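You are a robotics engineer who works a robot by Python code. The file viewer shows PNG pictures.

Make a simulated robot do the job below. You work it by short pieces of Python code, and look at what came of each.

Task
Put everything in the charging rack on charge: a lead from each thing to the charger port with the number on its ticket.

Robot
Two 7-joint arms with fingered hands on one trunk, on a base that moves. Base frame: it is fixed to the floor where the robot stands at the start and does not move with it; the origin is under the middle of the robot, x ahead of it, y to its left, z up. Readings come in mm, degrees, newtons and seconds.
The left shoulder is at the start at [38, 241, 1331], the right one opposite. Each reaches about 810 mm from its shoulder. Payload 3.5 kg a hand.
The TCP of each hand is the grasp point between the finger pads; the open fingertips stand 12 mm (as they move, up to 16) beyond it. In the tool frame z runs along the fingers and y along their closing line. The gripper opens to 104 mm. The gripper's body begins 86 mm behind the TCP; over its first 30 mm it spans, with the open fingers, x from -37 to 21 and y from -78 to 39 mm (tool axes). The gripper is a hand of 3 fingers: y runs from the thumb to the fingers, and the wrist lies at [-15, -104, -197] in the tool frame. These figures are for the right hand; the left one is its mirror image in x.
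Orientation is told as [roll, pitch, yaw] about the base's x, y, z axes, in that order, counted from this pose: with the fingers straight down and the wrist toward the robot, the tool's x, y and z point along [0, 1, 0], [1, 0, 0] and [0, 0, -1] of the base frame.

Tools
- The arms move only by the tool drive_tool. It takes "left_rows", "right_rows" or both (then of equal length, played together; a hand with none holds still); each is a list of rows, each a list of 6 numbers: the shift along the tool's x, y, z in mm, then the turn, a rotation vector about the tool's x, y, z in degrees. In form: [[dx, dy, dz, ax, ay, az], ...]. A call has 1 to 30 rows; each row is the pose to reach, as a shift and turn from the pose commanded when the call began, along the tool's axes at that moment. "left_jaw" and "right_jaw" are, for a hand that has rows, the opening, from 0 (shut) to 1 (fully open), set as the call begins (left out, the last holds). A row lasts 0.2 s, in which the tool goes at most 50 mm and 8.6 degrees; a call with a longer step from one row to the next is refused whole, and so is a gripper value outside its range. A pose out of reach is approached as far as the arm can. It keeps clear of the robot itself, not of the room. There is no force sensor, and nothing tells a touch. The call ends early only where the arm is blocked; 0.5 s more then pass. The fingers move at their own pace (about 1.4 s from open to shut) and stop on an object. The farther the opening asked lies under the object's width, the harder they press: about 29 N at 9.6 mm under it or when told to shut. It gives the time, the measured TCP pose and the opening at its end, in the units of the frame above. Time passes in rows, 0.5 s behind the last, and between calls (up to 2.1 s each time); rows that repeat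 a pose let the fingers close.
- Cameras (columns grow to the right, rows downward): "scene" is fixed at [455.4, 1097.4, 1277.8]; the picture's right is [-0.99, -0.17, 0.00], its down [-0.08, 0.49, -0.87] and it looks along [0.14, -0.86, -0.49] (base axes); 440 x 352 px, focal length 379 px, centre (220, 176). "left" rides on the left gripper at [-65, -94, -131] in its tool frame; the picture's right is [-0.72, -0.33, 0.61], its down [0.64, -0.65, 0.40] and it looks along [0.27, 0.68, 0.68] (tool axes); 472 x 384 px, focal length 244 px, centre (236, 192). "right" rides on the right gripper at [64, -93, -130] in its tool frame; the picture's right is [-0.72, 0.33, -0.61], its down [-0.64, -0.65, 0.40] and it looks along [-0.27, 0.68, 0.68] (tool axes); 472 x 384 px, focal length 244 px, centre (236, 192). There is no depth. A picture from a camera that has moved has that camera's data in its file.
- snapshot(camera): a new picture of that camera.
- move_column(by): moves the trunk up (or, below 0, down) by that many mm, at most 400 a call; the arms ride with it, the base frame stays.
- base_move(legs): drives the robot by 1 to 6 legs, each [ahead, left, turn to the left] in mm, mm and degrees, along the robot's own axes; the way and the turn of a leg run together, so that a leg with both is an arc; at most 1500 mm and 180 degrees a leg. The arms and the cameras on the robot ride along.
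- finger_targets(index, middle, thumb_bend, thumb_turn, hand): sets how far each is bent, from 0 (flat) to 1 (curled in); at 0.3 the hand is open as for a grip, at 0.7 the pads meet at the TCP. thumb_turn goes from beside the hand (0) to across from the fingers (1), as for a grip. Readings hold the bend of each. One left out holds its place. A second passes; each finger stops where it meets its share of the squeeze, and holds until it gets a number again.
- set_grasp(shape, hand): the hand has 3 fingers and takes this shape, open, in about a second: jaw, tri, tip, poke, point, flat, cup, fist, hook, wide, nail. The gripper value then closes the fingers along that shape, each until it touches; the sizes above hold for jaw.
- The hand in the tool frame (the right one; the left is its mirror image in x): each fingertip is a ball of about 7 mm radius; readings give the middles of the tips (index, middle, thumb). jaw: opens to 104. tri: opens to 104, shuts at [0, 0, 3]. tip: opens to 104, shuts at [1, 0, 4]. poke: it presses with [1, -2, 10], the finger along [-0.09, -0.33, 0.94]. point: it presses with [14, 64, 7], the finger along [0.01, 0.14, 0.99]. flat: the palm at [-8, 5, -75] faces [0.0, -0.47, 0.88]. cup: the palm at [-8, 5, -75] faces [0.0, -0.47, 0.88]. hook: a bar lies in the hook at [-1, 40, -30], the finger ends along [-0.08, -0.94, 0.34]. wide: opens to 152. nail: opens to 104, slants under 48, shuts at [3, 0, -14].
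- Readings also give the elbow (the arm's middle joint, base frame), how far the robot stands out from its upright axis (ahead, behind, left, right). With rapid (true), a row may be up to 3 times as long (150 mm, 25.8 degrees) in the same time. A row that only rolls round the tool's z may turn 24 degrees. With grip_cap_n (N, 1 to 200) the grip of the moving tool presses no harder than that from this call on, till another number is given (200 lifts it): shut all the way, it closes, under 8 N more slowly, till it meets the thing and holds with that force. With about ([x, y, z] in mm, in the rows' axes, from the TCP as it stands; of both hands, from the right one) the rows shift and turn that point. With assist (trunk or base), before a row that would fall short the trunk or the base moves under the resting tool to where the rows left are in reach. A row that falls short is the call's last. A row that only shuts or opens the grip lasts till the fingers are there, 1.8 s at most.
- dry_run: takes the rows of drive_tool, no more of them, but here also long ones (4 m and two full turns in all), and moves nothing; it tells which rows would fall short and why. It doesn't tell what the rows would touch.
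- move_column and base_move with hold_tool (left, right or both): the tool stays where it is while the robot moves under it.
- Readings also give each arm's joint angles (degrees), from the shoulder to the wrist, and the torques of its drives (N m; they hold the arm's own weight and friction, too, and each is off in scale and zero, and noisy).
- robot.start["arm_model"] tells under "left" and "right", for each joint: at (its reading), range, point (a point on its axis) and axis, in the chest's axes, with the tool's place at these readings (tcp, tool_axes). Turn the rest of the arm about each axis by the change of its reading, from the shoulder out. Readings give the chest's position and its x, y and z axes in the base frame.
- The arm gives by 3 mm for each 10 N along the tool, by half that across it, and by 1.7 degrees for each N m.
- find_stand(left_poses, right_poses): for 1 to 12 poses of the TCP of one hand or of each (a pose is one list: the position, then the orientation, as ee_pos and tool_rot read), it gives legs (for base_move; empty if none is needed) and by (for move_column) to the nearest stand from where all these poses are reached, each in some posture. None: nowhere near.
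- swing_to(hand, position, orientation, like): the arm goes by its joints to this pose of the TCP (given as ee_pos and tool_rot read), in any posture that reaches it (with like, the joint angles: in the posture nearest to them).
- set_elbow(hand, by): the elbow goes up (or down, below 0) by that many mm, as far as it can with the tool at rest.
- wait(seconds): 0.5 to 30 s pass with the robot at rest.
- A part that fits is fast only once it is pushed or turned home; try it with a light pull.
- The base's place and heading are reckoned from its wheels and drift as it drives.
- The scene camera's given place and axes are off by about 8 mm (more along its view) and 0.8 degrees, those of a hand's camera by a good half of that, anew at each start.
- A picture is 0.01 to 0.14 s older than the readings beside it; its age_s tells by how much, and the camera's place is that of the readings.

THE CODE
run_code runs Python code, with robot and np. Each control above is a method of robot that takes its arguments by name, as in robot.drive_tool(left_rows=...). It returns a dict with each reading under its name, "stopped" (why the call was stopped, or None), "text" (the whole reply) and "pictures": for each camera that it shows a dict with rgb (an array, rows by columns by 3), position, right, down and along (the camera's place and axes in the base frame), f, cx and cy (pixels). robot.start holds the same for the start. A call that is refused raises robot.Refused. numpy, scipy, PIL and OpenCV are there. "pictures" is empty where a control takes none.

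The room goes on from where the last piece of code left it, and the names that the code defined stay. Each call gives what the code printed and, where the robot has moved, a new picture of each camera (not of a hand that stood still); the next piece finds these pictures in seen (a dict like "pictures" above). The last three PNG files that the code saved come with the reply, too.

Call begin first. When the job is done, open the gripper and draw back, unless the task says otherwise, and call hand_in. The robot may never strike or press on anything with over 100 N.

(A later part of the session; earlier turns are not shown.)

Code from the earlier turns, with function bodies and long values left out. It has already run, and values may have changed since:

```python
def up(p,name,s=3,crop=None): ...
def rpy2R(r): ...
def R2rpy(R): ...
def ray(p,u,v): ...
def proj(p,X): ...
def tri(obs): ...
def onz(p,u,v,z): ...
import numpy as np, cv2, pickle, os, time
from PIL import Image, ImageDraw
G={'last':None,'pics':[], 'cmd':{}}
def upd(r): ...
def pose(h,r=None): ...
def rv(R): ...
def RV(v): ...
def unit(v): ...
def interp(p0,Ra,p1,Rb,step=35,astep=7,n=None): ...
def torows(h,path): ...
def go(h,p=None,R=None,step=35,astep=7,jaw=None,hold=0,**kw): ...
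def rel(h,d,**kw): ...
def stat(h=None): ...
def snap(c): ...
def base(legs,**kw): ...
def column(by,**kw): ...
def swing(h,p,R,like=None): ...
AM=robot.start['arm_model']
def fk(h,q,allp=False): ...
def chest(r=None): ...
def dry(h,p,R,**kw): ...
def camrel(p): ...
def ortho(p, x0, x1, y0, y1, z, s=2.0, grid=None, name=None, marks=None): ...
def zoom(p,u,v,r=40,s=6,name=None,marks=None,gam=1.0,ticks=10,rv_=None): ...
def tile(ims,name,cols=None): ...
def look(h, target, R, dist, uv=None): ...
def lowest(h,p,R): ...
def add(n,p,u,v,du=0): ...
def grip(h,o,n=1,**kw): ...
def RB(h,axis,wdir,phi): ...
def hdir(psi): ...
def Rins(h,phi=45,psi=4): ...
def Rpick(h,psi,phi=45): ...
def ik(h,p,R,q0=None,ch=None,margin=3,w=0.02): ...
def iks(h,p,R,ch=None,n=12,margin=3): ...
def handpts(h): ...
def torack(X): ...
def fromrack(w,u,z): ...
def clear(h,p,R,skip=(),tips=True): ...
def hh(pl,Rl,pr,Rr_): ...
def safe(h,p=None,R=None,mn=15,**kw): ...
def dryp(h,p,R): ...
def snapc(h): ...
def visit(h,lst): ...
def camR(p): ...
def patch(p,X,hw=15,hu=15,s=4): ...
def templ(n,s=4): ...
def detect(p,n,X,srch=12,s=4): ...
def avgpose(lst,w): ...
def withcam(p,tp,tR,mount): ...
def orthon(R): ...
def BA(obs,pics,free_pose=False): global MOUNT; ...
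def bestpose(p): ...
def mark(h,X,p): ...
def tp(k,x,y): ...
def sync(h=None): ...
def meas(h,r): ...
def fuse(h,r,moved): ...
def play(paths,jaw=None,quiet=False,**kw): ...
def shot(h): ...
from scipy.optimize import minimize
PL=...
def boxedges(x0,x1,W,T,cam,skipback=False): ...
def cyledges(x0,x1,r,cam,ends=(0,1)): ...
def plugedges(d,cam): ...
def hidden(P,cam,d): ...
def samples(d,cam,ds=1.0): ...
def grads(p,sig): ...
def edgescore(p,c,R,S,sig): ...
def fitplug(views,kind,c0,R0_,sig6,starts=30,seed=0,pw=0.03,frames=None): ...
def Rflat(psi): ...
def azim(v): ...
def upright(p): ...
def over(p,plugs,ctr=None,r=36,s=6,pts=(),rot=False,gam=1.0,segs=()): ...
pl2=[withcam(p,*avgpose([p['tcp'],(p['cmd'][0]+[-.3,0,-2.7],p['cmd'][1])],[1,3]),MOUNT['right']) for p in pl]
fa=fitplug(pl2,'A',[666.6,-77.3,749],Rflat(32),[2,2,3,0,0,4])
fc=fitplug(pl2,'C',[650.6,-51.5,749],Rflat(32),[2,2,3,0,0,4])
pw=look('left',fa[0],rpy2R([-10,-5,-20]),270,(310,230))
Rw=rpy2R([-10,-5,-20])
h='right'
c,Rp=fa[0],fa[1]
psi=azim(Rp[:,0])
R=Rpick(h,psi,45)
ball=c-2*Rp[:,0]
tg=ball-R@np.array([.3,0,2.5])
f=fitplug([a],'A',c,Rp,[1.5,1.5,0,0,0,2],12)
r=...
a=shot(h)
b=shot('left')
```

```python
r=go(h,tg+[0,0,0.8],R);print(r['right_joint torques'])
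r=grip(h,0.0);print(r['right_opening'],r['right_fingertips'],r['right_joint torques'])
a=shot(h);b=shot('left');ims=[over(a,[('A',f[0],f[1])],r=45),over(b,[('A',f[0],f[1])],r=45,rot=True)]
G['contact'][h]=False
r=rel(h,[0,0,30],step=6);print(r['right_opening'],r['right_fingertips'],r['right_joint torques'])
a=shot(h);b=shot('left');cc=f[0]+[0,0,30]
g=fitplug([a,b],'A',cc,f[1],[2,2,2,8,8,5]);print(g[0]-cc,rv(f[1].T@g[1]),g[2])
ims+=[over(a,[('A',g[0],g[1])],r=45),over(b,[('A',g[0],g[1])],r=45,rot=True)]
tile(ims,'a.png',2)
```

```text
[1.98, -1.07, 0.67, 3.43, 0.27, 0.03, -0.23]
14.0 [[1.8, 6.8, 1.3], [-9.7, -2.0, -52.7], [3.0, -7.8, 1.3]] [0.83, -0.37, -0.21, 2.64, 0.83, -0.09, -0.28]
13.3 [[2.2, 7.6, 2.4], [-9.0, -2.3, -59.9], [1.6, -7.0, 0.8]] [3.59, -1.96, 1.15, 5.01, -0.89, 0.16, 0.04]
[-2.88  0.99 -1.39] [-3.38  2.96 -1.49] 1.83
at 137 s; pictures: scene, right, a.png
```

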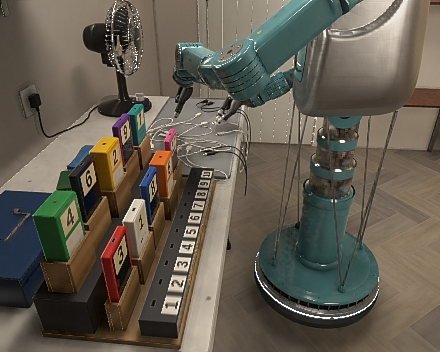

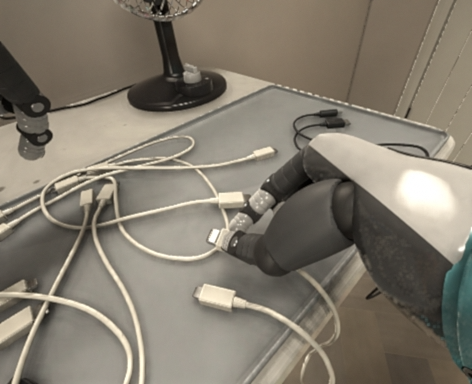

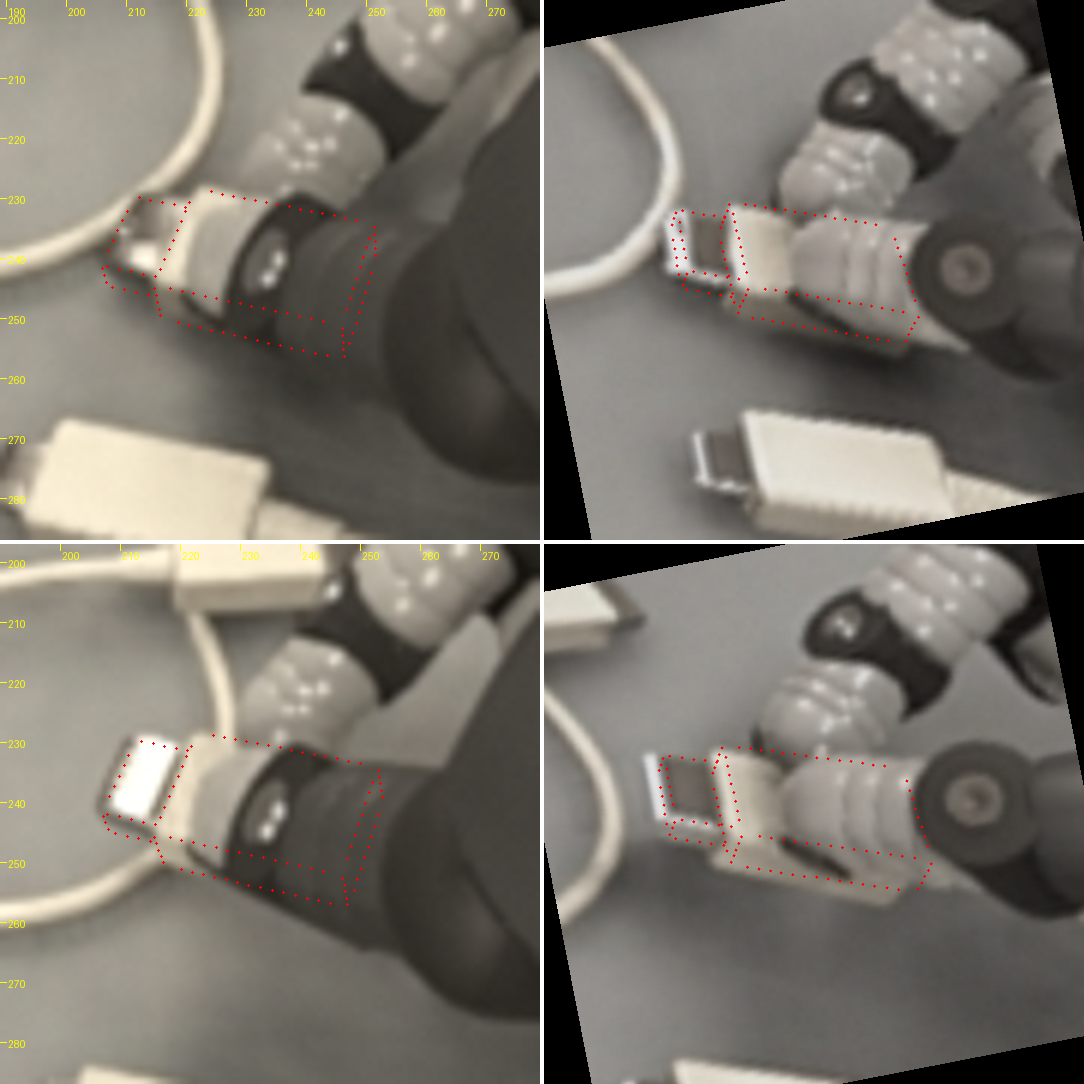

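```python
b=shot('left');print(b['position'])
R2=Rpick('right',90,45)
r=go('right',[670,-70,830],R2,step=15,astep=5);print(r['right_opening'],r['right_fingertips']);stat('right')
a=shot('right');b=shot('left');tp_=G['cmd']['right'][0]
tile([over(a,[],tp_,r=40,s=7),over(b,[],tp_,r=40,s=7,rot=True)],'a.png',2)
```

```text
[648.13 109.17 955.06]
13.2 [[1.9, 7.1, 0.7], [-9.2, -2.4, -58.8], [1.6, -7.0, 0.8]]
right [669.3 -70.2 829.6] [45.2 -0.2  0.2] open 13.2 err [-0.41 -0.12 -0.23] [ 0.12 -0.12  0.12] q [ 37.  42. -78. 114.  -4. -36. 112.]
at 141 s; pictures: scene, right, a.png
```

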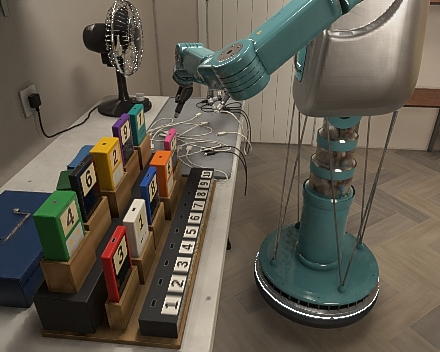

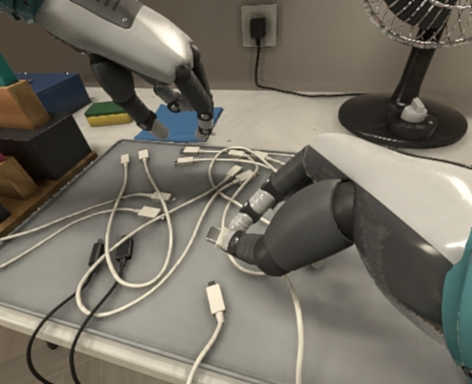

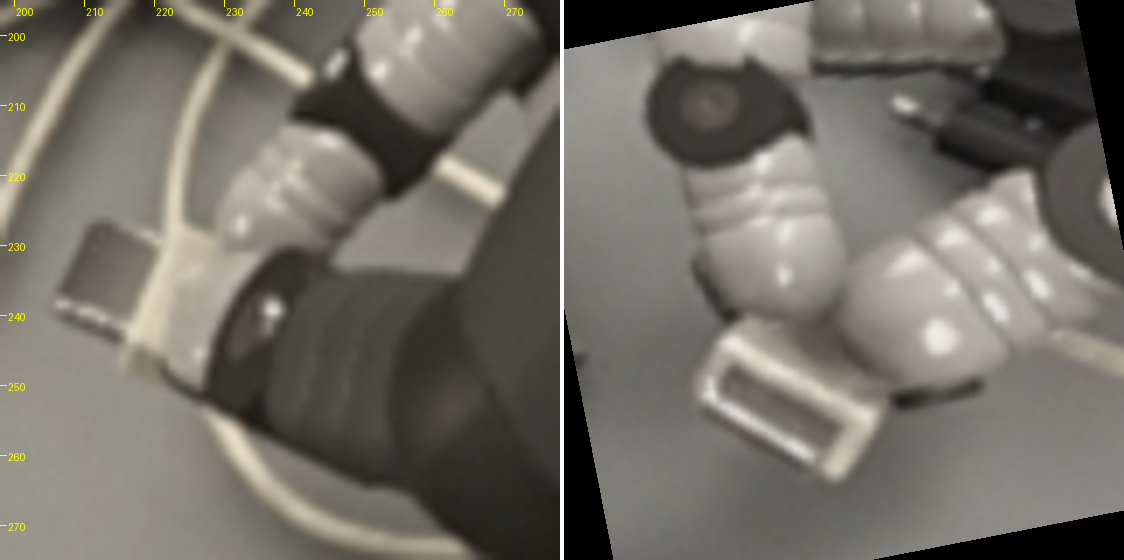

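```python
lib8=r'''
def Rz(a): return RV([0,0,a])
def chest_at(b):
    c,C=chest();b0=G['last']['robot x, y, heading'];Rr=Rz(b[2]-b0[2])
    return np.array([b[0],b[1],0])+Rr@(c-np.array([b0[0],b0[1],0])),Rr@C
def qmargin(h,q):
    rg=np.array(AM[h]['range']);m=np.minimum(q-rg[:,0],rg[:,1]-q);m[3]=min(m[3],q[3]-20);return m.min()
def bestq(h,p,R,ch,n=4):
    l=iks(h,p,R,ch,n,3)
    if not l: return -1,None
    q=max(l,key=lambda q:qmargin(h,q));return round(float(qmargin(h,q))),np.round(q).astype(int)
def base_to(x,y,th=0,**kw):
    b=G['last']['robot x, y, heading'];d=Rz(-b[2])@np.array([x-b[0],y-b[1],0]);legs=[]
    if np.linalg.norm(d)>3: legs.append([float(d[0]),float(d[1]),0])
    if abs(th-b[2])>0.8: legs.append([0,0,float(th-b[2])])
    if legs: return base(legs,**kw)
'''
open('/workdir/lib8.py','w').write(lib8); exec(lib8)
safe('left',[720,130,960],rpy2R([-25,0,-20]));a=shot('right')
f=fitplug([a],'C',fc[0],fc[1],[5,5,0,0,0,10],40);print(f[0],azim(f[1][:,0]),f[2]);over(a,[('C',f[0],f[1])],r=40).save('a.png')
Rl=Rpick('left',azim(f[1][:,0]),45)
for b in [(278,-150,0),(278,-250,0),(278,-320,0),(278,-200,15),(278,-280,15),(300,-250,30),(300,-330,30)]:
    print(b,bestq('left',f[0]+[0,0,5],Rl,chest_at(b)),bestq('right',[660,-380,900],Rins('right',45),chest_at(b)))
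```

```text
[649.74 -49.01 748.61] 36.460111523733936 3.15
(278, -150, 0) (-1, None) (12, array([  -1,   75,  -29,  132, -124,   20,  119]))
(278, -250, 0) (5, array([  7,  -7, -34,  81, 123, 110, -11])) (8, array([ 26,  60, -58, 136,  24, -37, -32]))
(278, -320, 0) (5, array([  6,   6, -34,  90, 133, 110, -12])) (10, array([ 30,  44, -63, 134,  16, -50, -29]))
(278, -200, 15) (3, array([ 19, -20, -50,  55, 130, 109,  -3])) (-1, None)
(278, -280, 15) (5, array([ 20,  -5, -53,  71, 138, 110,  -7])) (-1, None)
(300, -250, 30) (3, array([ 19, -20, -58,  56, 130, 103,  -8])) (-1, None)
(300, -330, 30) (13, array([ 22,  -8, -58,  67, 137, 102, -13])) (-1, None)
at 144 s; pictures: scene, left, a.png
```

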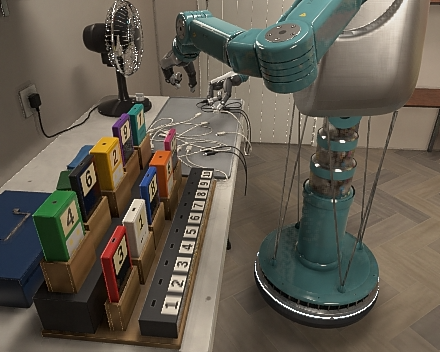

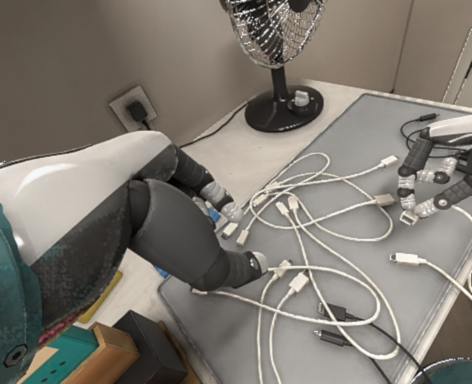

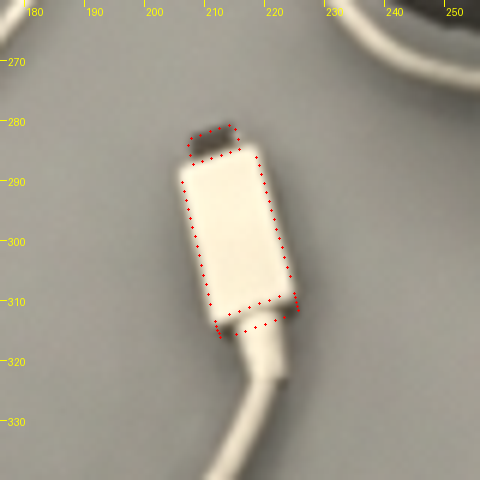

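```python
safe('left',[690,190,960],Rins('left',60,0))
Rh=rpy2R([90,0,-30])
print(dryp('right',[640,-60,1100],rpy2R([65,0,-15])),dryp('right',[640,-60,1420],Rh))
go('right',[640,-60,1100],rpy2R([65,0,-15]),step=25)
go('right',[640,-60,1300],Rh,step=20);stat('right')
go('right',[640,-60,1420],Rh,step=10);stat('right')
upd(robot.wait(seconds=3));a=shot('left');s_=snap('scene');up(a,'a.png',2)
```

```text
right hand would fall short: row 5, 6, 7 (row 5: joint 4 at its end (1 is at the shoulder); short by 13.0 mm and 1.0 degrees; the last pose is in reach with the trunk moved by 100.0 mm; with assist the robot looks for a place from which the rows are in reach) right hand would fall short: row 6, 7, 8, 9, 10, 11, 12, 13, 14, 15 (row 6: joint 4 at its end (1 is at the shoulder); short by 40.0 mm and 4.0 degrees; another posture of the arm reaches the last pose; with assist the robot looks for a place from which the rows are in reach)
OFF right [ 11.5  -3.9 -90.7] time: 148.6
left_ee_pos: [691.1, 187.1, 959.8]
left_tool_rot: [30.0, -0.1, -90.0]
left_opening: 32.5
left_shape: tip
left_bend: [0.58, 0.93, 0.58, 1.0]
left_fingertips: [[-0.4, 22.9, 4.1], [9.1, -3.4, -47.0], [0.3, -22.8, 3.1]]
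left_joint angles: [44.4, 78.7, -54.3, 129.1, 82.7, -38.2, -56.7]
left_j
Traceback (most recent call last):
  File "code31", line 5, in <module>
    go('right',[640,-60,1100],rpy2R([65,0,-15]),step=25)
    ~~^^^^^^^^^^^^^^^^^^^^^^^^^^^^^^^^^^^^^^^^^^^^^^^^^^
Exception: off
at 149 s; pictures: scene, right, left
```

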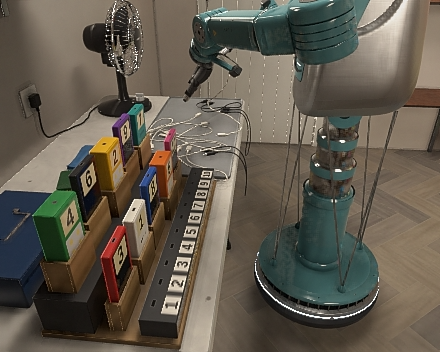

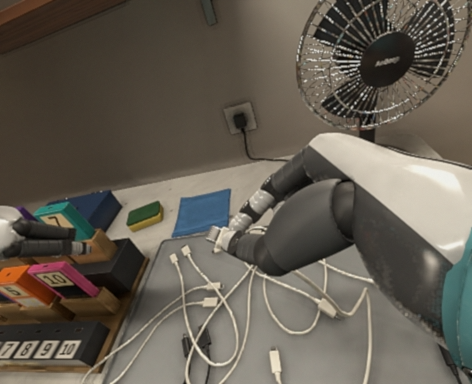

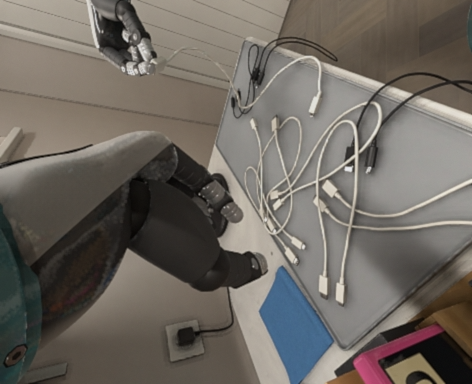

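```python
lib9=r'''
def dryrows(paths):
    n=max(len(p) for p in paths.values());k=max(1,int(np.ceil(n/30)))
    a={}
    for h,p in paths.items():
        p=p+[p[-1]]*(n-len(p));a[h+'_rows']=torows(h,p[::-1][::k][::-1])
    t=robot.dry_run(**a)['text'].split('\n')[0]
    return None if t.startswith('every') else t[:420]
def mv(tg,step=30,astep=6,mn=12,hmn=25,jaw=None,skip=(),check=True,**kw):
    """tg: {hand:(p,R)} or {hand:[(p,R),...]}; checked, simultaneous move"""
    W={h:(list(v) if isinstance(v,list) else [v]) for h,v in tg.items()};paths={h:[] for h in W};cur={h:G['cmd'][h] for h in W}
    for i in range(max(len(v) for v in W.values())):
        nx={}
        for h,v in W.items():
            p,R=v[min(i,len(v)-1)];nx[h]=(cur[h][0] if p is None else np.asarray(p,float),cur[h][1] if R is None else R)
        n=max(len(interp(*cur[h],*nx[h],step,astep)) for h in W)
        for h in W: paths[h]+=interp(*cur[h],*nx[h],n=n)
        cur=nx
    if check:
        for h,pa in paths.items():
            c=min((clear(h,a,b,skip) for a,b in pa),key=lambda t:t[0])
            if c[0]<mn and c[0]<clear(h,*G['cmd'][h],skip)[0]-1: raise Exception('clearance %s %s'%(h,c))
        n=len(list(paths.values())[0]);A=paths.get('left',[G['cmd']['left']]*n);B=paths.get('right',[G['cmd']['right']]*n)
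        d=min(hh(*a,*b) for a,b in zip(A,B))
        if d<hmn and d<hh(*G['cmd']['left'],*G['cmd']['right'])-1: raise Exception('hands %.0f'%d)
        t=dryrows(paths)
        if t: raise Exception('dry: '+t)
    return play(paths,jaw,**kw)
def W8(s): return upd(robot.wait(seconds=s))
'''
open('/workdir/lib9.py','w').write(lib9); exec(lib9)
sync();base([[-90,0,0]],hold_tool='both');stat()
mv({'right':[([660,-70,1150],rpy2R([70,0,-15])),([660,-70,1300],Rh)]},step=20)
mv({'right':([660,-70,1420],Rh)},step=10);stat('right')
W8(3);a=shot('left');up(a,'a.png',2)
```

```text
left [688.5 190.2 960.9] [ 30.   -0.1 -90. ] open 32.5 err [0. 0. 0.] [0. 0. 0.] q [ 54.  64. -55. 109.  88. -48. -66.]
right [ 650.2  -63.  1009.6] [ 58.5  -0.6 -10. ] open 13.2 err [0. 0. 0.] [0. 0. 0.] q [ 49.  43. -66. 127.  12. -49. 118.]
base [185.4, -48.2, -0.3] chest [226.1, -48.5, 1232.3] [0.9942, -0.0029, -0.1076] out [517.0, 240.0, 574.0, 498.0] t 151.9
right [ 659.5  -68.5 1419.2] [ 89.9  -0.1 -30.2] open 13.2 err [-0.23  0.69 -0.37] [-0.06 -0.02 -0.09] q [ 87.  20. -38. 128.  26. -92. 138.]
at 161 s; pictures: scene, right, a.png
```

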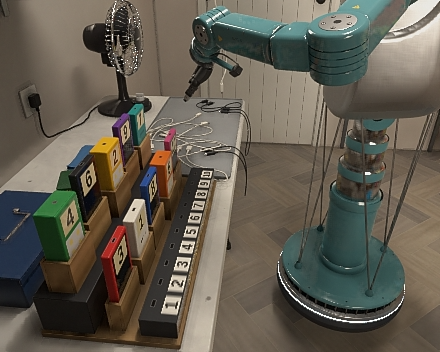

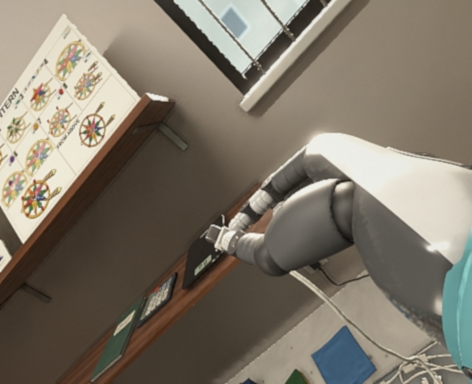

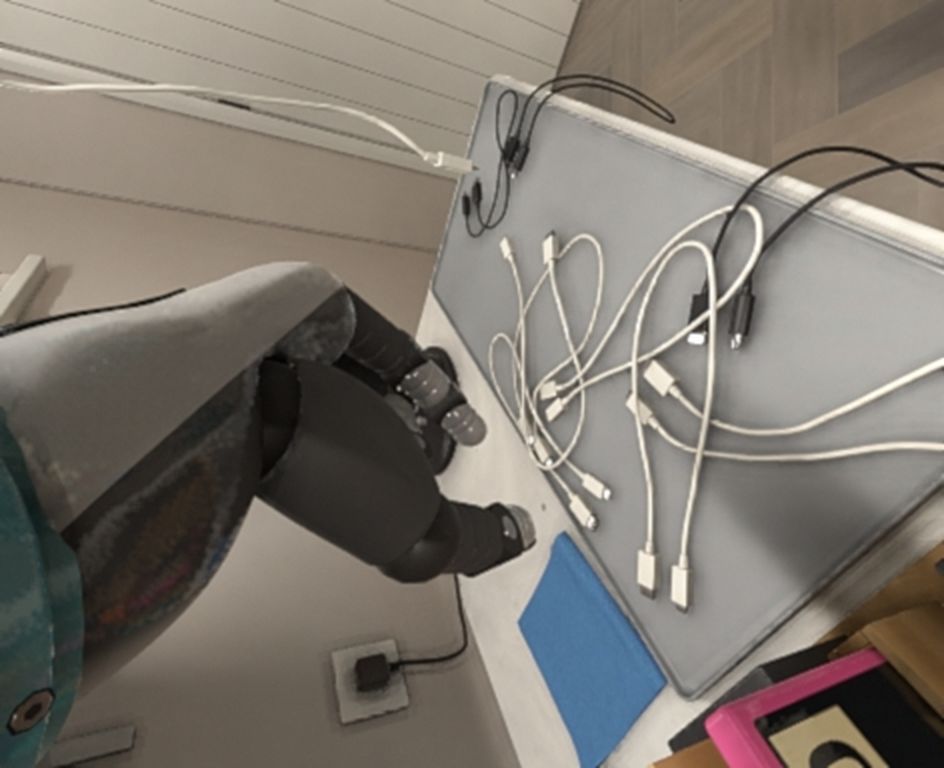

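```python
a0=a
mv({'left':([620,20,930],Rins('left',50,0))})
W8(1);a=shot('left');W8(0.5);b=shot('left')
print(np.abs(a['rgb'].astype(int)-b['rgb']).max())
tile([a['rgb'],b['rgb']],'a.png')
```

```text
204
at 165 s; pictures: scene, left, a.png
```

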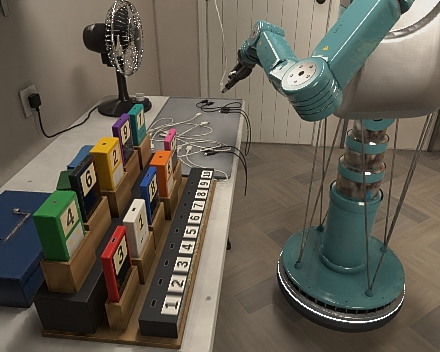

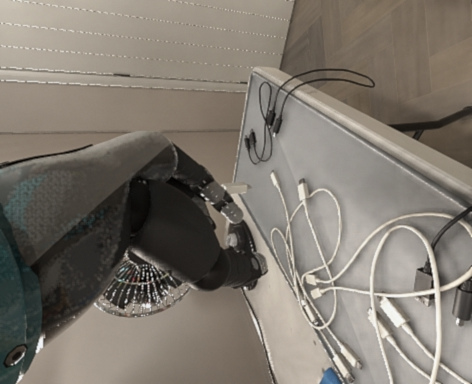

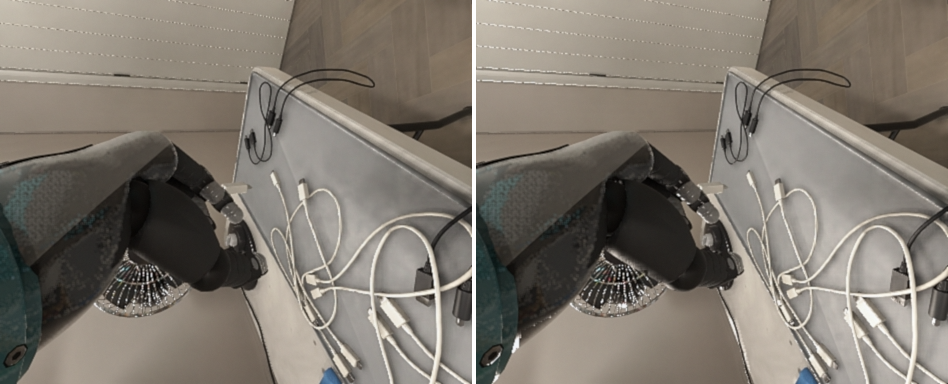

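```python
X,e=tri([(a0,454/2,161/2),(b,237,188.5)]);print(X,e)
vs=[]
for psi_,phi_,uv in [(0,50,(275,215)),(35,45,(275,230))]:
    R=Rins('left',phi_,psi_);p=look('left',X,R,215,uv);print(p)
    mv({'left':(p,R)});vs.append(shot('left'))
tile([over(p,[],X,r=40,s=7) for p in vs],'a.png')
```

```text
[649.57 -63.08 901.28] [0.96, 1.29]
[638.16 -36.59 945.48]
[620.37 -62.54 941.51]
at 168 s; pictures: scene, left, a.png
```

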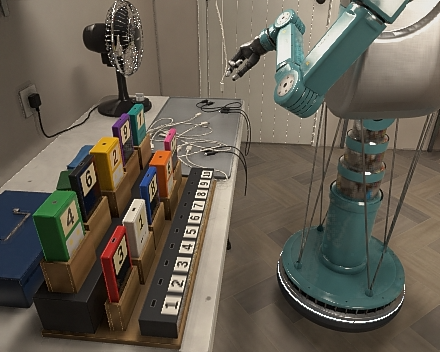

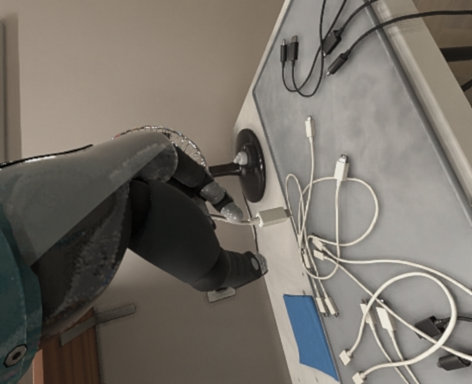

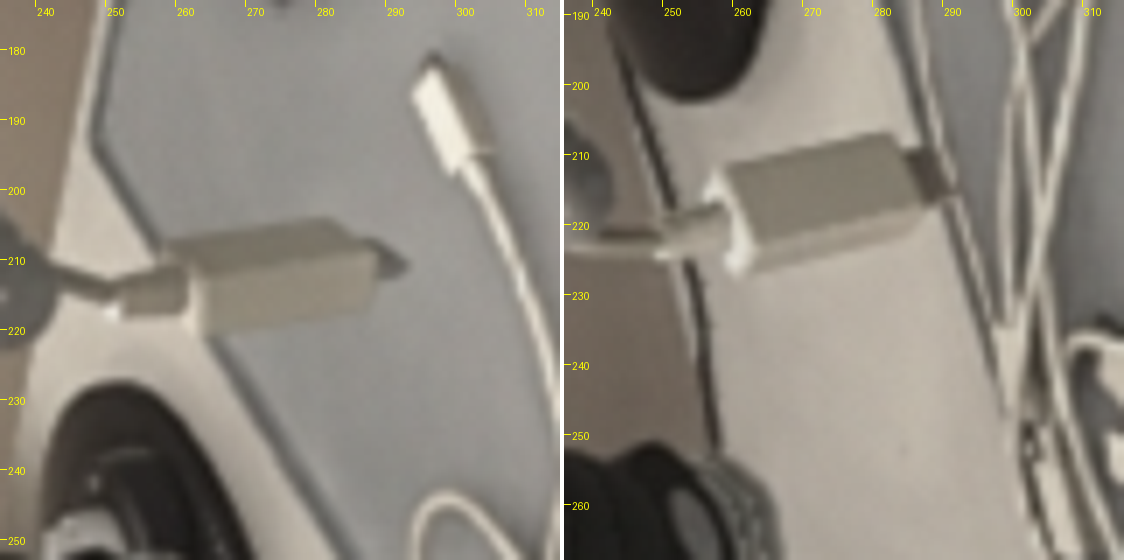

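```python
def Rdown(psi): return np.array([[0,0,-1.],hdir(psi+90),hdir(psi)]).T   # e1 down, e2 width, e3 = facing azimuth psi
print(np.linalg.det(Rdown(0)))
def fithang(vs,kind,X,sp=3,psis=range(-90,90,30)):
    res=[fitplug(vs,kind,X,Rdown(ps),[sp,sp,sp,14,10,10],14,pw=0.01) for ps in psis]
    print([r[2] for r in res]);c,R,sc=max(res,key=lambda r:r[2])
    return fitplug(vs,kind,c,R,[1.5,1.5,1.5,6,4,4],14,pw=0.005)
t0=time.time();f=fithang(vs,'C',X);print(f[0],'axis',f[1][:,0],'face az',azim(f[1][:,2]),f[2],time.time()-t0)
tile([over(p,[('C',f[0],f[1])],r=30,s=7) for p in vs],'a.png')
```

```text
1.0
[np.float64(1.5), np.float64(1.5), np.float64(1.48), np.float64(1.51), np.float64(1.51), np.float64(1.47)]
[650.21 -63.83 900.25] axis [ 0.01  0.01 -1.  ] face az -2.0306708608410524 1.51 5.587796688079834
at 168 s; pictures: a.png
```

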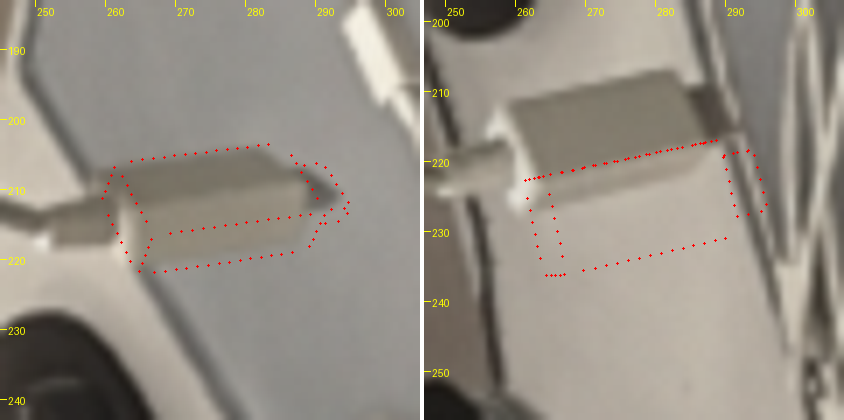

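```python
print(tri([(vs[0],274.5,212),(vs[1],273,216.5)]),tri([(vs[0],274.5,212),(a0,454/2,161/2)]),tri([(vs[0],274.5,212),(b,237,188.5)]),tri([(vs[1],273,216.5),(a0,454/2,161/2)]))
X2=tri([(vs[0],274.5,212),(vs[1],273,216.5)])[0]
f=fithang(vs,'C',X2,2);print(f[0],'axis',f[1][:,0],'face az',azim(f[1][:,2]),f[2])
tile([over(p,[('C',f[0],f[1])],r=30,s=7) for p in vs],'a.png')
```

```text
(array([660.51, -73.41, 895.17]), [1.59, 1.61]) (array([649.76, -64.27, 901.71]), [0.65, 0.4]) (array([656.39, -70.1 , 896.2 ]), [0.15, 0.12]) (array([652.4 , -73.23, 899.48]), [0.94, 0.56])
[np.float64(1.81), np.float64(1.75), np.float64(1.83), np.float64(1.9), np.float64(1.92), np.float64(1.89)]
[660.39 -73.83 894.27] axis [-0.06  0.01 -1.  ] face az 23.37116951131244 1.93
at 168 s; pictures: a.png
```

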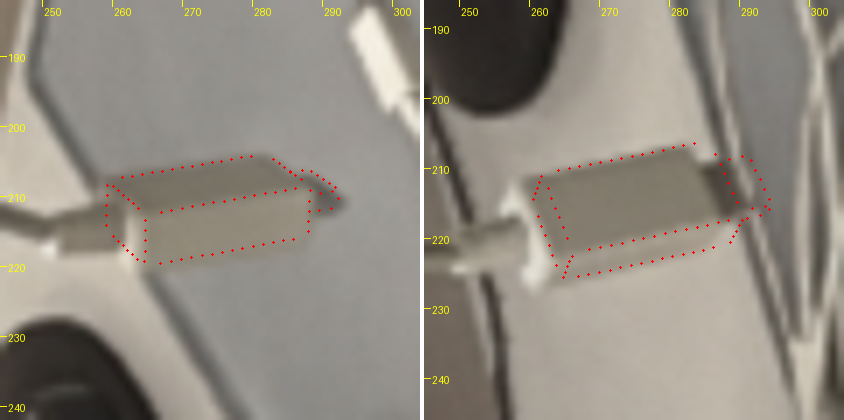

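```python
X=np.array([651,-65,901.]);vs=[]
for psi_,phi_,off in [(55,45,(-65,-10,35)),(10,45,(-65,-10,35))]:
    R=Rins('left',phi_,psi_);p=X+Rz(psi_)@np.array(off,float)
    mv({'left':(p,R)});W8(1.5);vs.append(shot('left'));print(proj(vs[-1],X))
f=fithang(vs,'C',X,4,(0,25,50));print(f[0],'axis',f[1][:,0],'face az',azim(f[1][:,2]),f[2])
tile([over(p,[('C',f[0],f[1])],r=30,s=7) for p in vs],'a.png')
```

```text
[274.44 279.91]
[273.46 279.47]
[np.float64(2.43), np.float64(2.55), np.float64(2.45)]
[650.37 -65.55 901.32] axis [ 0.03 -0.   -1.  ] face az 28.302429919179236 2.55
at 175 s; pictures: scene, left, a.png
```

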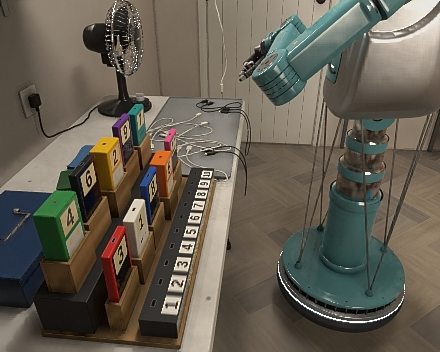

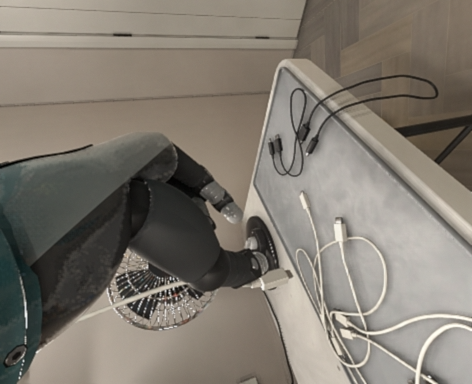

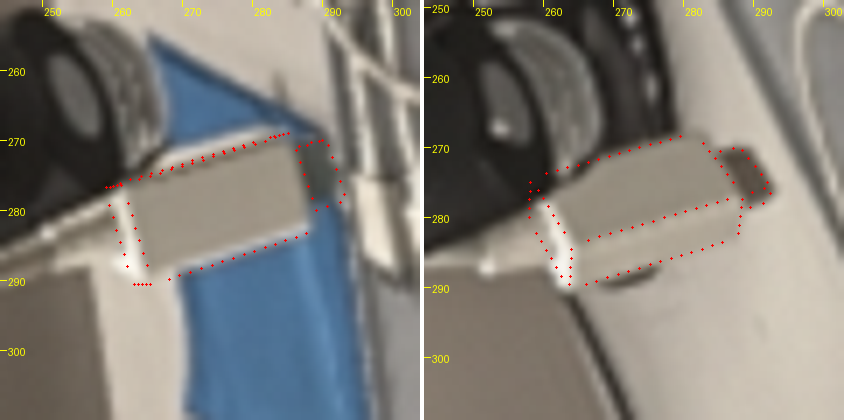

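```python
def graspR(h,Rp,phi,near):
    s=1 if h=='right' else -1
    Rs=[RB(h,Rp[:,0],k*Rp[:,1],phi) for k in(1,-1)]
    return min(Rs,key=lambda R:np.linalg.norm(rv(R.T@near)))
def graspP(h,c,Rp,R,back=2.0):
    s=1 if h=='right' else -1
    return c-back*Rp[:,0]-R@np.array([s*1.5,0,2.0])
h='left';R=graspR(h,f[1],45,G['cmd'][h][1]);p=graspP(h,f[0],f[1],R);fw=unit(R[:,2]*[1,1,0])
mv({h:(p-45*fw,R)},jaw={h:0.36})
mv({h:(p,R)},step=8);W8(1);a=shot(h)
g=fitplug([a],'C',f[0],f[1],[2,3,3,10,5,5],20);print(g[0]-f[0],rv(f[1].T@g[1]),g[2])
tile([over(a,[('C',f[0],f[1])],r=36,s=7),over(a,[('C',g[0],g[1])],r=36,s=7)],'a.png')
```

```text
[-1.07  0.02  0.17] [3.49 0.24 0.05] 2.21
at 179 s; pictures: scene, left, a.png
```

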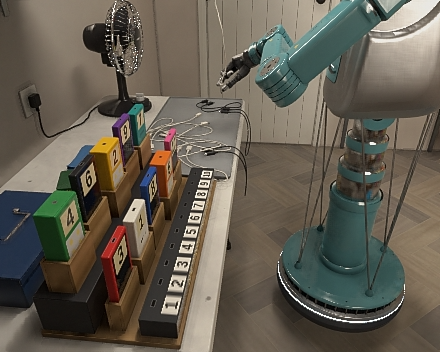

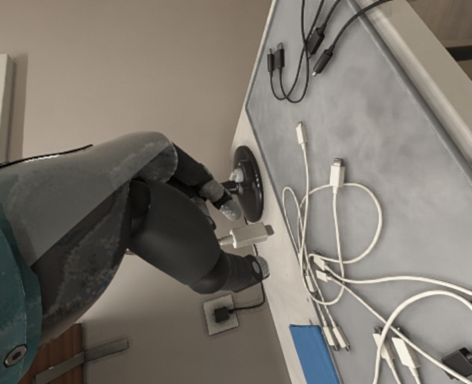

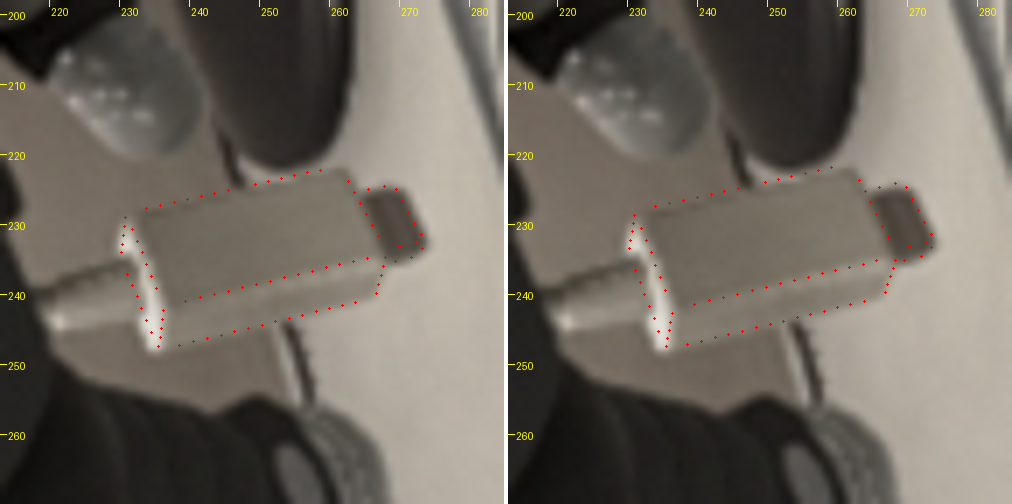

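```python
r=grip(h,0.0);print(r['left_opening'],r['left_fingertips']);W8(1);a=shot(h)
g=fitplug([a],'C',f[0],f[1],[2,1,3,10,8,5],20);print(g[0]-f[0],rv(f[1].T@g[1]),g[2])
tile([over(a,[('C',f[0],f[1])],r=36,s=7),over(a,[],g[0],r=36,s=7)],'a.png')
```

```text
9.0 [[-1.3, 10.3, 2.6], [9.1, -3.5, -53.3], [-0.4, -10.8, 2.4]]
[ 0.96  0.83 -0.26] [-0.01 -1.63  1.39] 2.02
at 183 s; pictures: scene, left, a.png
```

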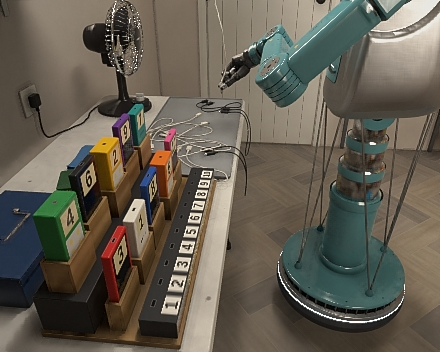

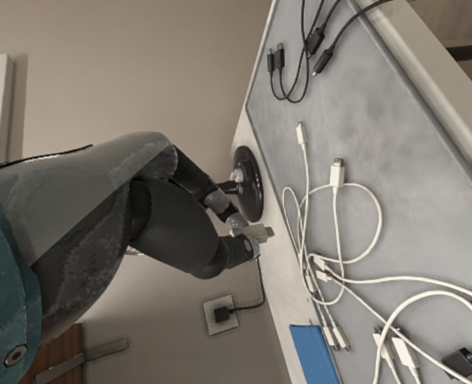

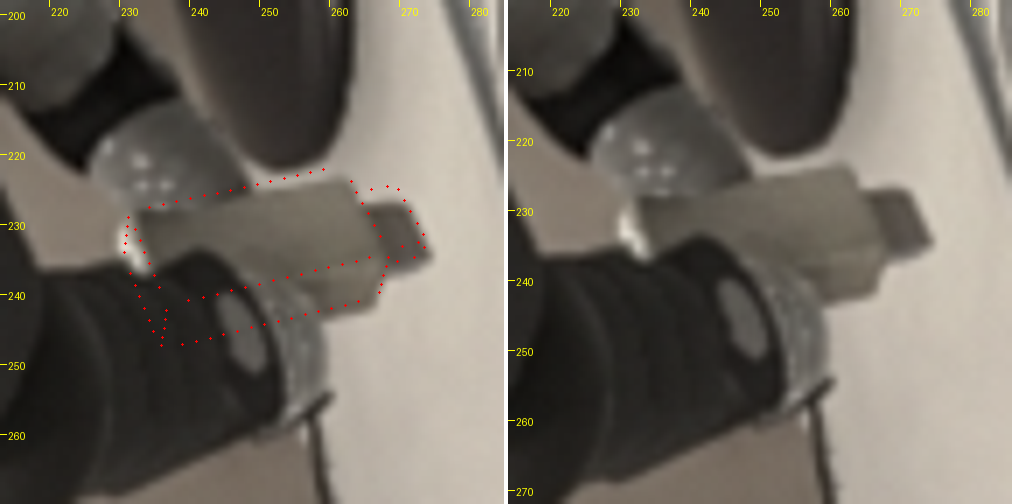

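```python
HELD={}
tl_,Rl_=a['T'];HELD['left']=('C',Rl_.T@(g[0]-tl_),Rl_.T@g[1]);print(HELD)
RhL=rpy2R([-90,0,30])
mv({'left':[([680,90,980],Rpick('left',-150,45)),([680,110,1170],Rpick('left',-100,45)),([670,60,1340],RhL),([660,-30,1420],RhL)],
    'right':[([680,-170,1370],Rh),([680,-200,1180],Rpick('right',100,45)),([670,-140,1000],Rins('right',50,-20)),([650,-45,915],Rins('right',45,0))]},step=20,astep=6)
stat();W8(1);a=shot('right')
```

```text
{'left': ('C', array([-2.93,  0.12,  6.2 ]), array([[-0.68,  0.01,  0.73],
       [-0.02, -1.  , -0.  ],
       [ 0.73, -0.02,  0.68]]))}
left [ 658.9  -29.4 1418.5] [-90.1  -0.1  30.2] open 8.1 err [-0.64  0.35 -0.88] [-0.02 -0.08  0.12] q [ 88.  20. -39. 129.  26. -92. 138.]
right [649.9 -44.4 914.6] [-45.1  -0.1  90.3] open 0.0 err [-0.05  0.31 -0.2 ] [ 0.05 -0.05  0.15] q [ 58.  31. -82. 117.  18. -50. -11.]
base [185.3, -48.2, -0.3] chest [223.8, -49.3, 1232.0] [0.9941, -0.0029, -0.1081] out [496.0, 240.0, 398.0, 435.0] t 194.2
at 195 s; pictures: scene, right, left
```

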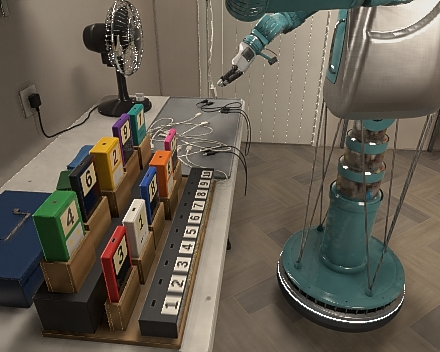

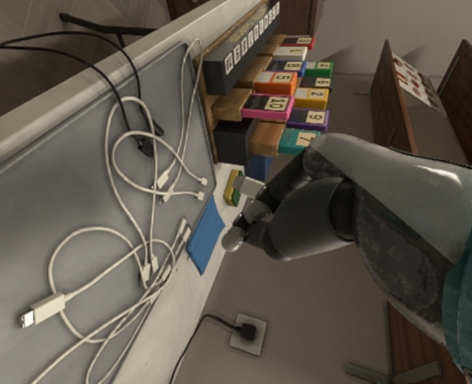

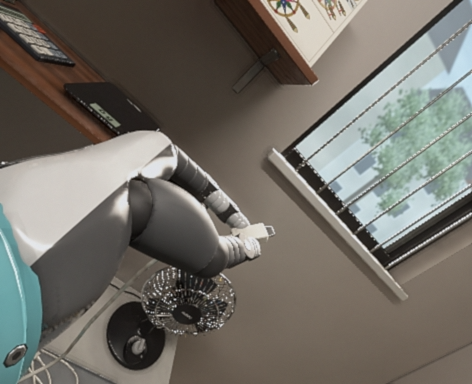

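```python
a0=a;h='right'
mv({h:([590,-60,930],Rins(h,45,0))},jaw={h:0.38});W8(3);a1=shot(h)
mv({h:([620,-100,930],Rins(h,45,35))});W8(1);a2=shot(h)
l=shot('left')
tile([zoom(a1,220,230,110,2,ticks=20),zoom(a2,220,230,110,2,ticks=20),over(l,[('C',l['T'][0]+l['T'][1]@HELD['left'][1],l['T'][1]@HELD['left'][2])],r=36,s=6)],'a.png')
```

```text
at 204 s; pictures: scene, right, a.png
```

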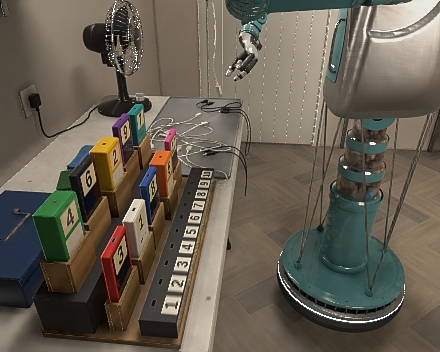

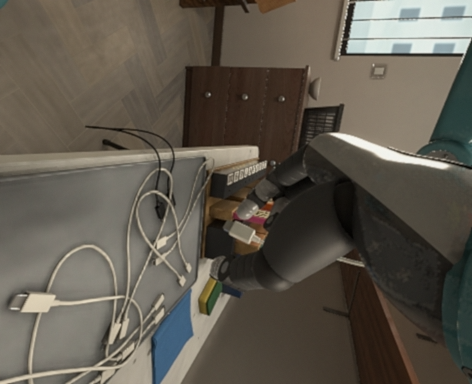

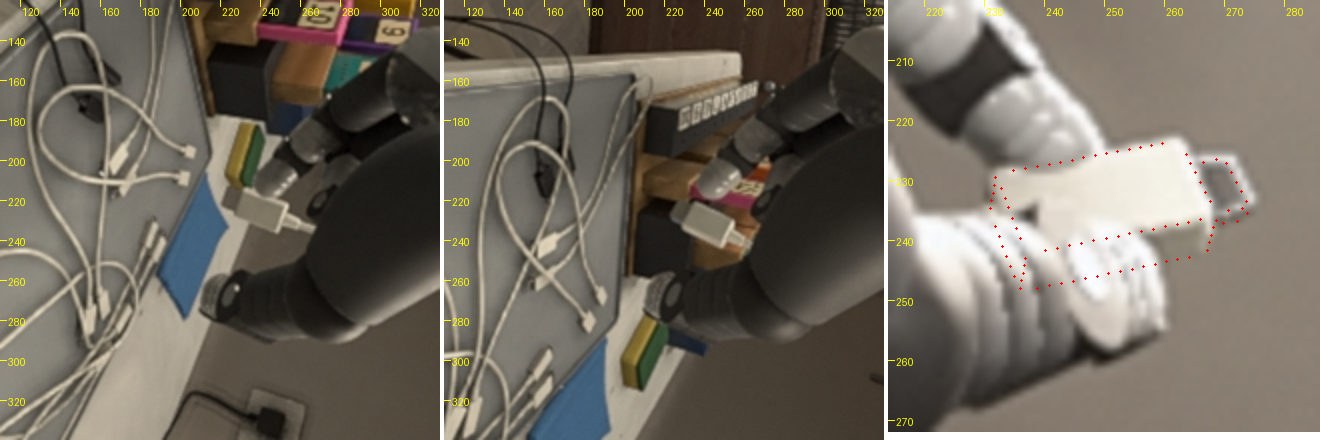

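```python
X,e=tri([(a1,241.5,226),(a2,242,232)]);print(X,e)
f=fithang([a1,a2],'A',X,2,(-60,-30,0,30));print(f[0],'axis',f[1][:,0],'face az',azim(f[1][:,2]),f[2])
tile([over(p,[('A',f[0],f[1])],r=30,s=7) for p in (a1,a2)],'a.png')
```

```text
[649.7   -6.14 911.22] [0.89, 0.84]
[np.float64(2.65), np.float64(2.42), np.float64(2.88), np.float64(2.97)]
[650.6   -3.71 908.96] axis [-0.24 -0.   -0.97] face az 42.80958415853252 3.03
at 204 s; pictures: a.png
```

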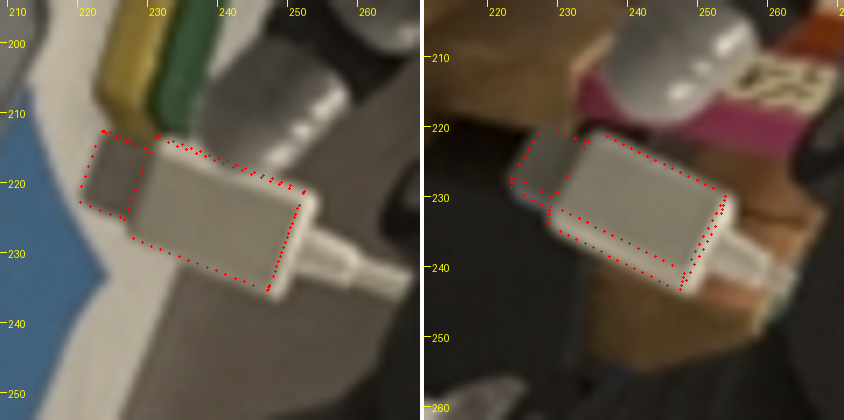

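```python
h='right';R=graspR(h,f[1],45,G['cmd'][h][1]);p=graspP(h,f[0],f[1],R);fw=unit(R[:,2]*[1,1,0])
mv({h:(p-45*fw,R)},jaw={h:0.38});a3=shot(h)
f2=fitplug([a1,a2,a3],'A',f[0],f[1],[1.5,1.5,1.5,6,4,4],14,pw=0.005);print(f2[0],f2[1][:,0],azim(f2[1][:,2]),f2[2]);f=f2
R=graspR(h,f[1],45,G['cmd'][h][1]);p=graspP(h,f[0],f[1],R)
mv({h:(p,R)},step=8);W8(1);a=shot(h);stat(h)
g=fitplug([a],'A',f[0],f[1],[2,3,3,10,5,5],20);print(g[0]-f[0],rv(f[1].T@g[1]),g[2])
tile([over(a3,[('A',f[0],f[1])],r=30,s=7),over(a,[('A',f[0],f[1])],r=30,s=7),over(a,[('A',g[0],g[1])],r=30,s=7)],'a.png')
```

```text
[649.83  -4.37 909.28] [-0.24 -0.   -0.97] 42.37132106298852 2.51
right [648.7  -4.8 912.5] [-33.9  -9.1 130.8] open 39.3 err [-1.14 -0.29 -0.67] [-0.09  0.08  0.13] q [  80.   25.  -98.   86.  129.  -37. -109.]
[-0.45 -1.67 -0.25] [-5.94  3.04 -1.61] 2.74
at 208 s; pictures: scene, right, a.png
```

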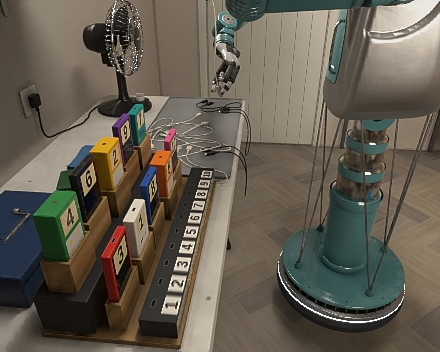

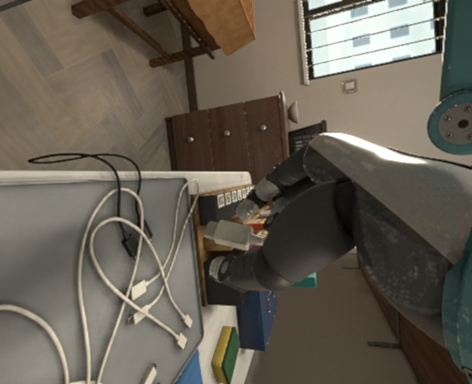

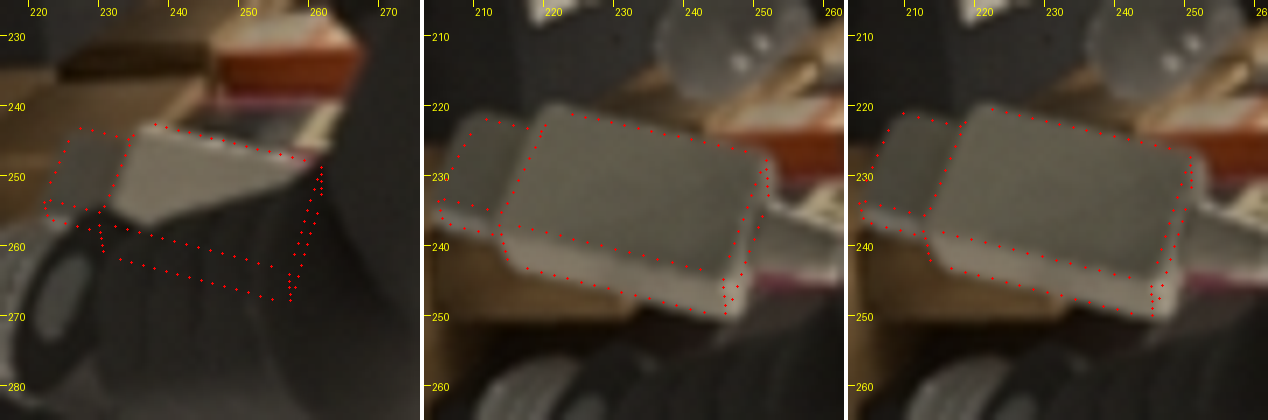

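```python
PL['A'].update(W=16.2,L=25.2,T=8.,tw=12,tl=8.5);PL['C'].update(W=12.3,L=25,T=7.7,tw=8.2,tl=5.8)
r=grip(h,0.0);print(r['right_opening'],r['right_fingertips']);W8(.5);a=shot(h)
g=fitplug([a],'A',f[0],f[1],[2,1,3,8,8,4],20);print(g[0]-f[0],rv(f[1].T@g[1]),g[2])
HELD[h]=('A',a['T'][1].T@(g[0]-a['T'][0]),a['T'][1].T@g[1]);print(HELD[h])
mv({'left':[([670,60,1340],RhL),([680,110,1200],Rpick('left',-100,45)),([680,70,1090],Rpick('left',-160,45)),([680,10,1060],Rins('left',45,0))],
    'right':[([660,-60,930],Rins('right',45,20)),([670,-110,1000],Rins('right',45,0)),([680,-110,1060],Rins('right',45,0)),([660,-80,1060],Rins('right',45,0))]},step=20)
def heldw(h,T=None):
    t,R=T or G['cmd'][h];k,c,Rp=HELD[h];return k,t+R@c,R@Rp
l=shot('left');r_=shot('right');stat()
tile([over(p,[heldw(k,q['T'])],r=30,s=6) for k,q in(('left',l),('right',r_)) for p in (l,r_)],'a.png',2)
```

```text
0.2 [[2.2, 5.0, 4.1], [-9.4, -4.2, -48.4], [-0.3, -11.5, 4.3]]
[5.74 3.36 1.58] [1.46 2.78 0.65] 1.41
('A', array([-4.86, -1.57,  5.4 ]), array([[ 0.74, -0.03, -0.67],
       [ 0.01,  1.  , -0.03],
       [ 0.67,  0.01,  0.74]]))
Traceback (most recent call last):
  File "code44", line 6, in <module>
    mv({'left':[([670,60,1340],RhL),([680,110,1200],Rpick('left',-100,45)),([680,70,1090],Rpick('left',-160,45)),([680,10,1060],Rins('left',45,0))],
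    ~~^^^^^^^^^^^^^^^^^^^^^^^^^^^^^^^^^^^^^^^^^^^^^^^^^^^^^^^^^^^^^^^^^^^^^^^^^^^^^^^^^^^^^^^^^^^^^^^^^^^^^^^^^^^^^^^^^^^^^^^^^^^^^^^^^^^^^^^^^^^^^^
Exception: hands -8
at 210 s; pictures: scene, right
```

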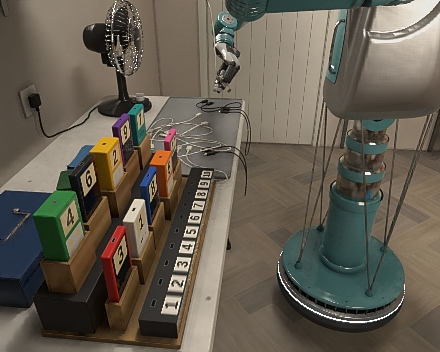

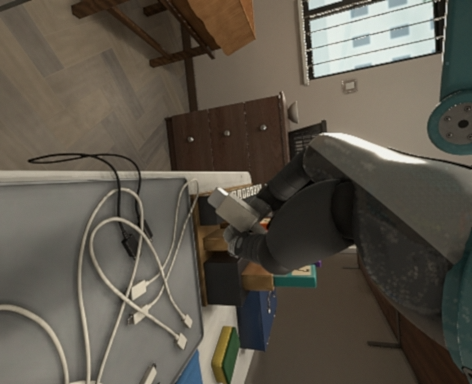

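```python
HELD.pop('right');a_fail=a
pg,Rg=G['cmd'][h]
grip(h,0.38);mv({h:(pg-55*fw,Rg)},step=10)
def tipcirc(p,h,T,tips,I,ctr,r,s,rad=7):
    u,v=proj(p,ctr);u0=int(round(u-r));v0=int(round(v-r));d=ImageDraw.Draw(I)
    for t in (tips[0],tips[2]):
        X=T[0]+T[1]@np.array(t);x,y=(proj(p,X)-[u0,v0])*s;rr=rad*p['f']/((X-p['position'])@p['along'])*s
        d.ellipse([x-rr,y-rr,x+rr,y+rr],outline=(0,255,0));d.ellipse([x-1,y-1,x+1,y+1],fill=(0,255,0))
    return I
ims=[]
mv({h:(pg-80*fw,Rins(h,60,0))})
for o in (0.38,0.155):
    r=grip(h,o);q=shot(h);print(r['right_opening'],r['right_fingertips'])
    ims.append(tipcirc(q,h,q['T'],r['right_fingertips'],over(q,[],q['T'][0],r=36,s=6,gam=.7),q['T'][0],36,6))
ims.append(over(a_fail,[],a_fail['T'][0],r=36,s=6,gam=.7))
tile(ims,'a.png');grip(h,0.38);
```

```text
38.6 [[0.0, 26.1, 4.3], [-9.4, -4.1, -47.9], [0.2, -28.1, 2.8]]
13.8 [[1.5, 14.1, 3.8], [-9.8, -2.6, -47.4], [0.0, -15.3, 2.3]]
at 220 s; pictures: scene, right, a.png
```

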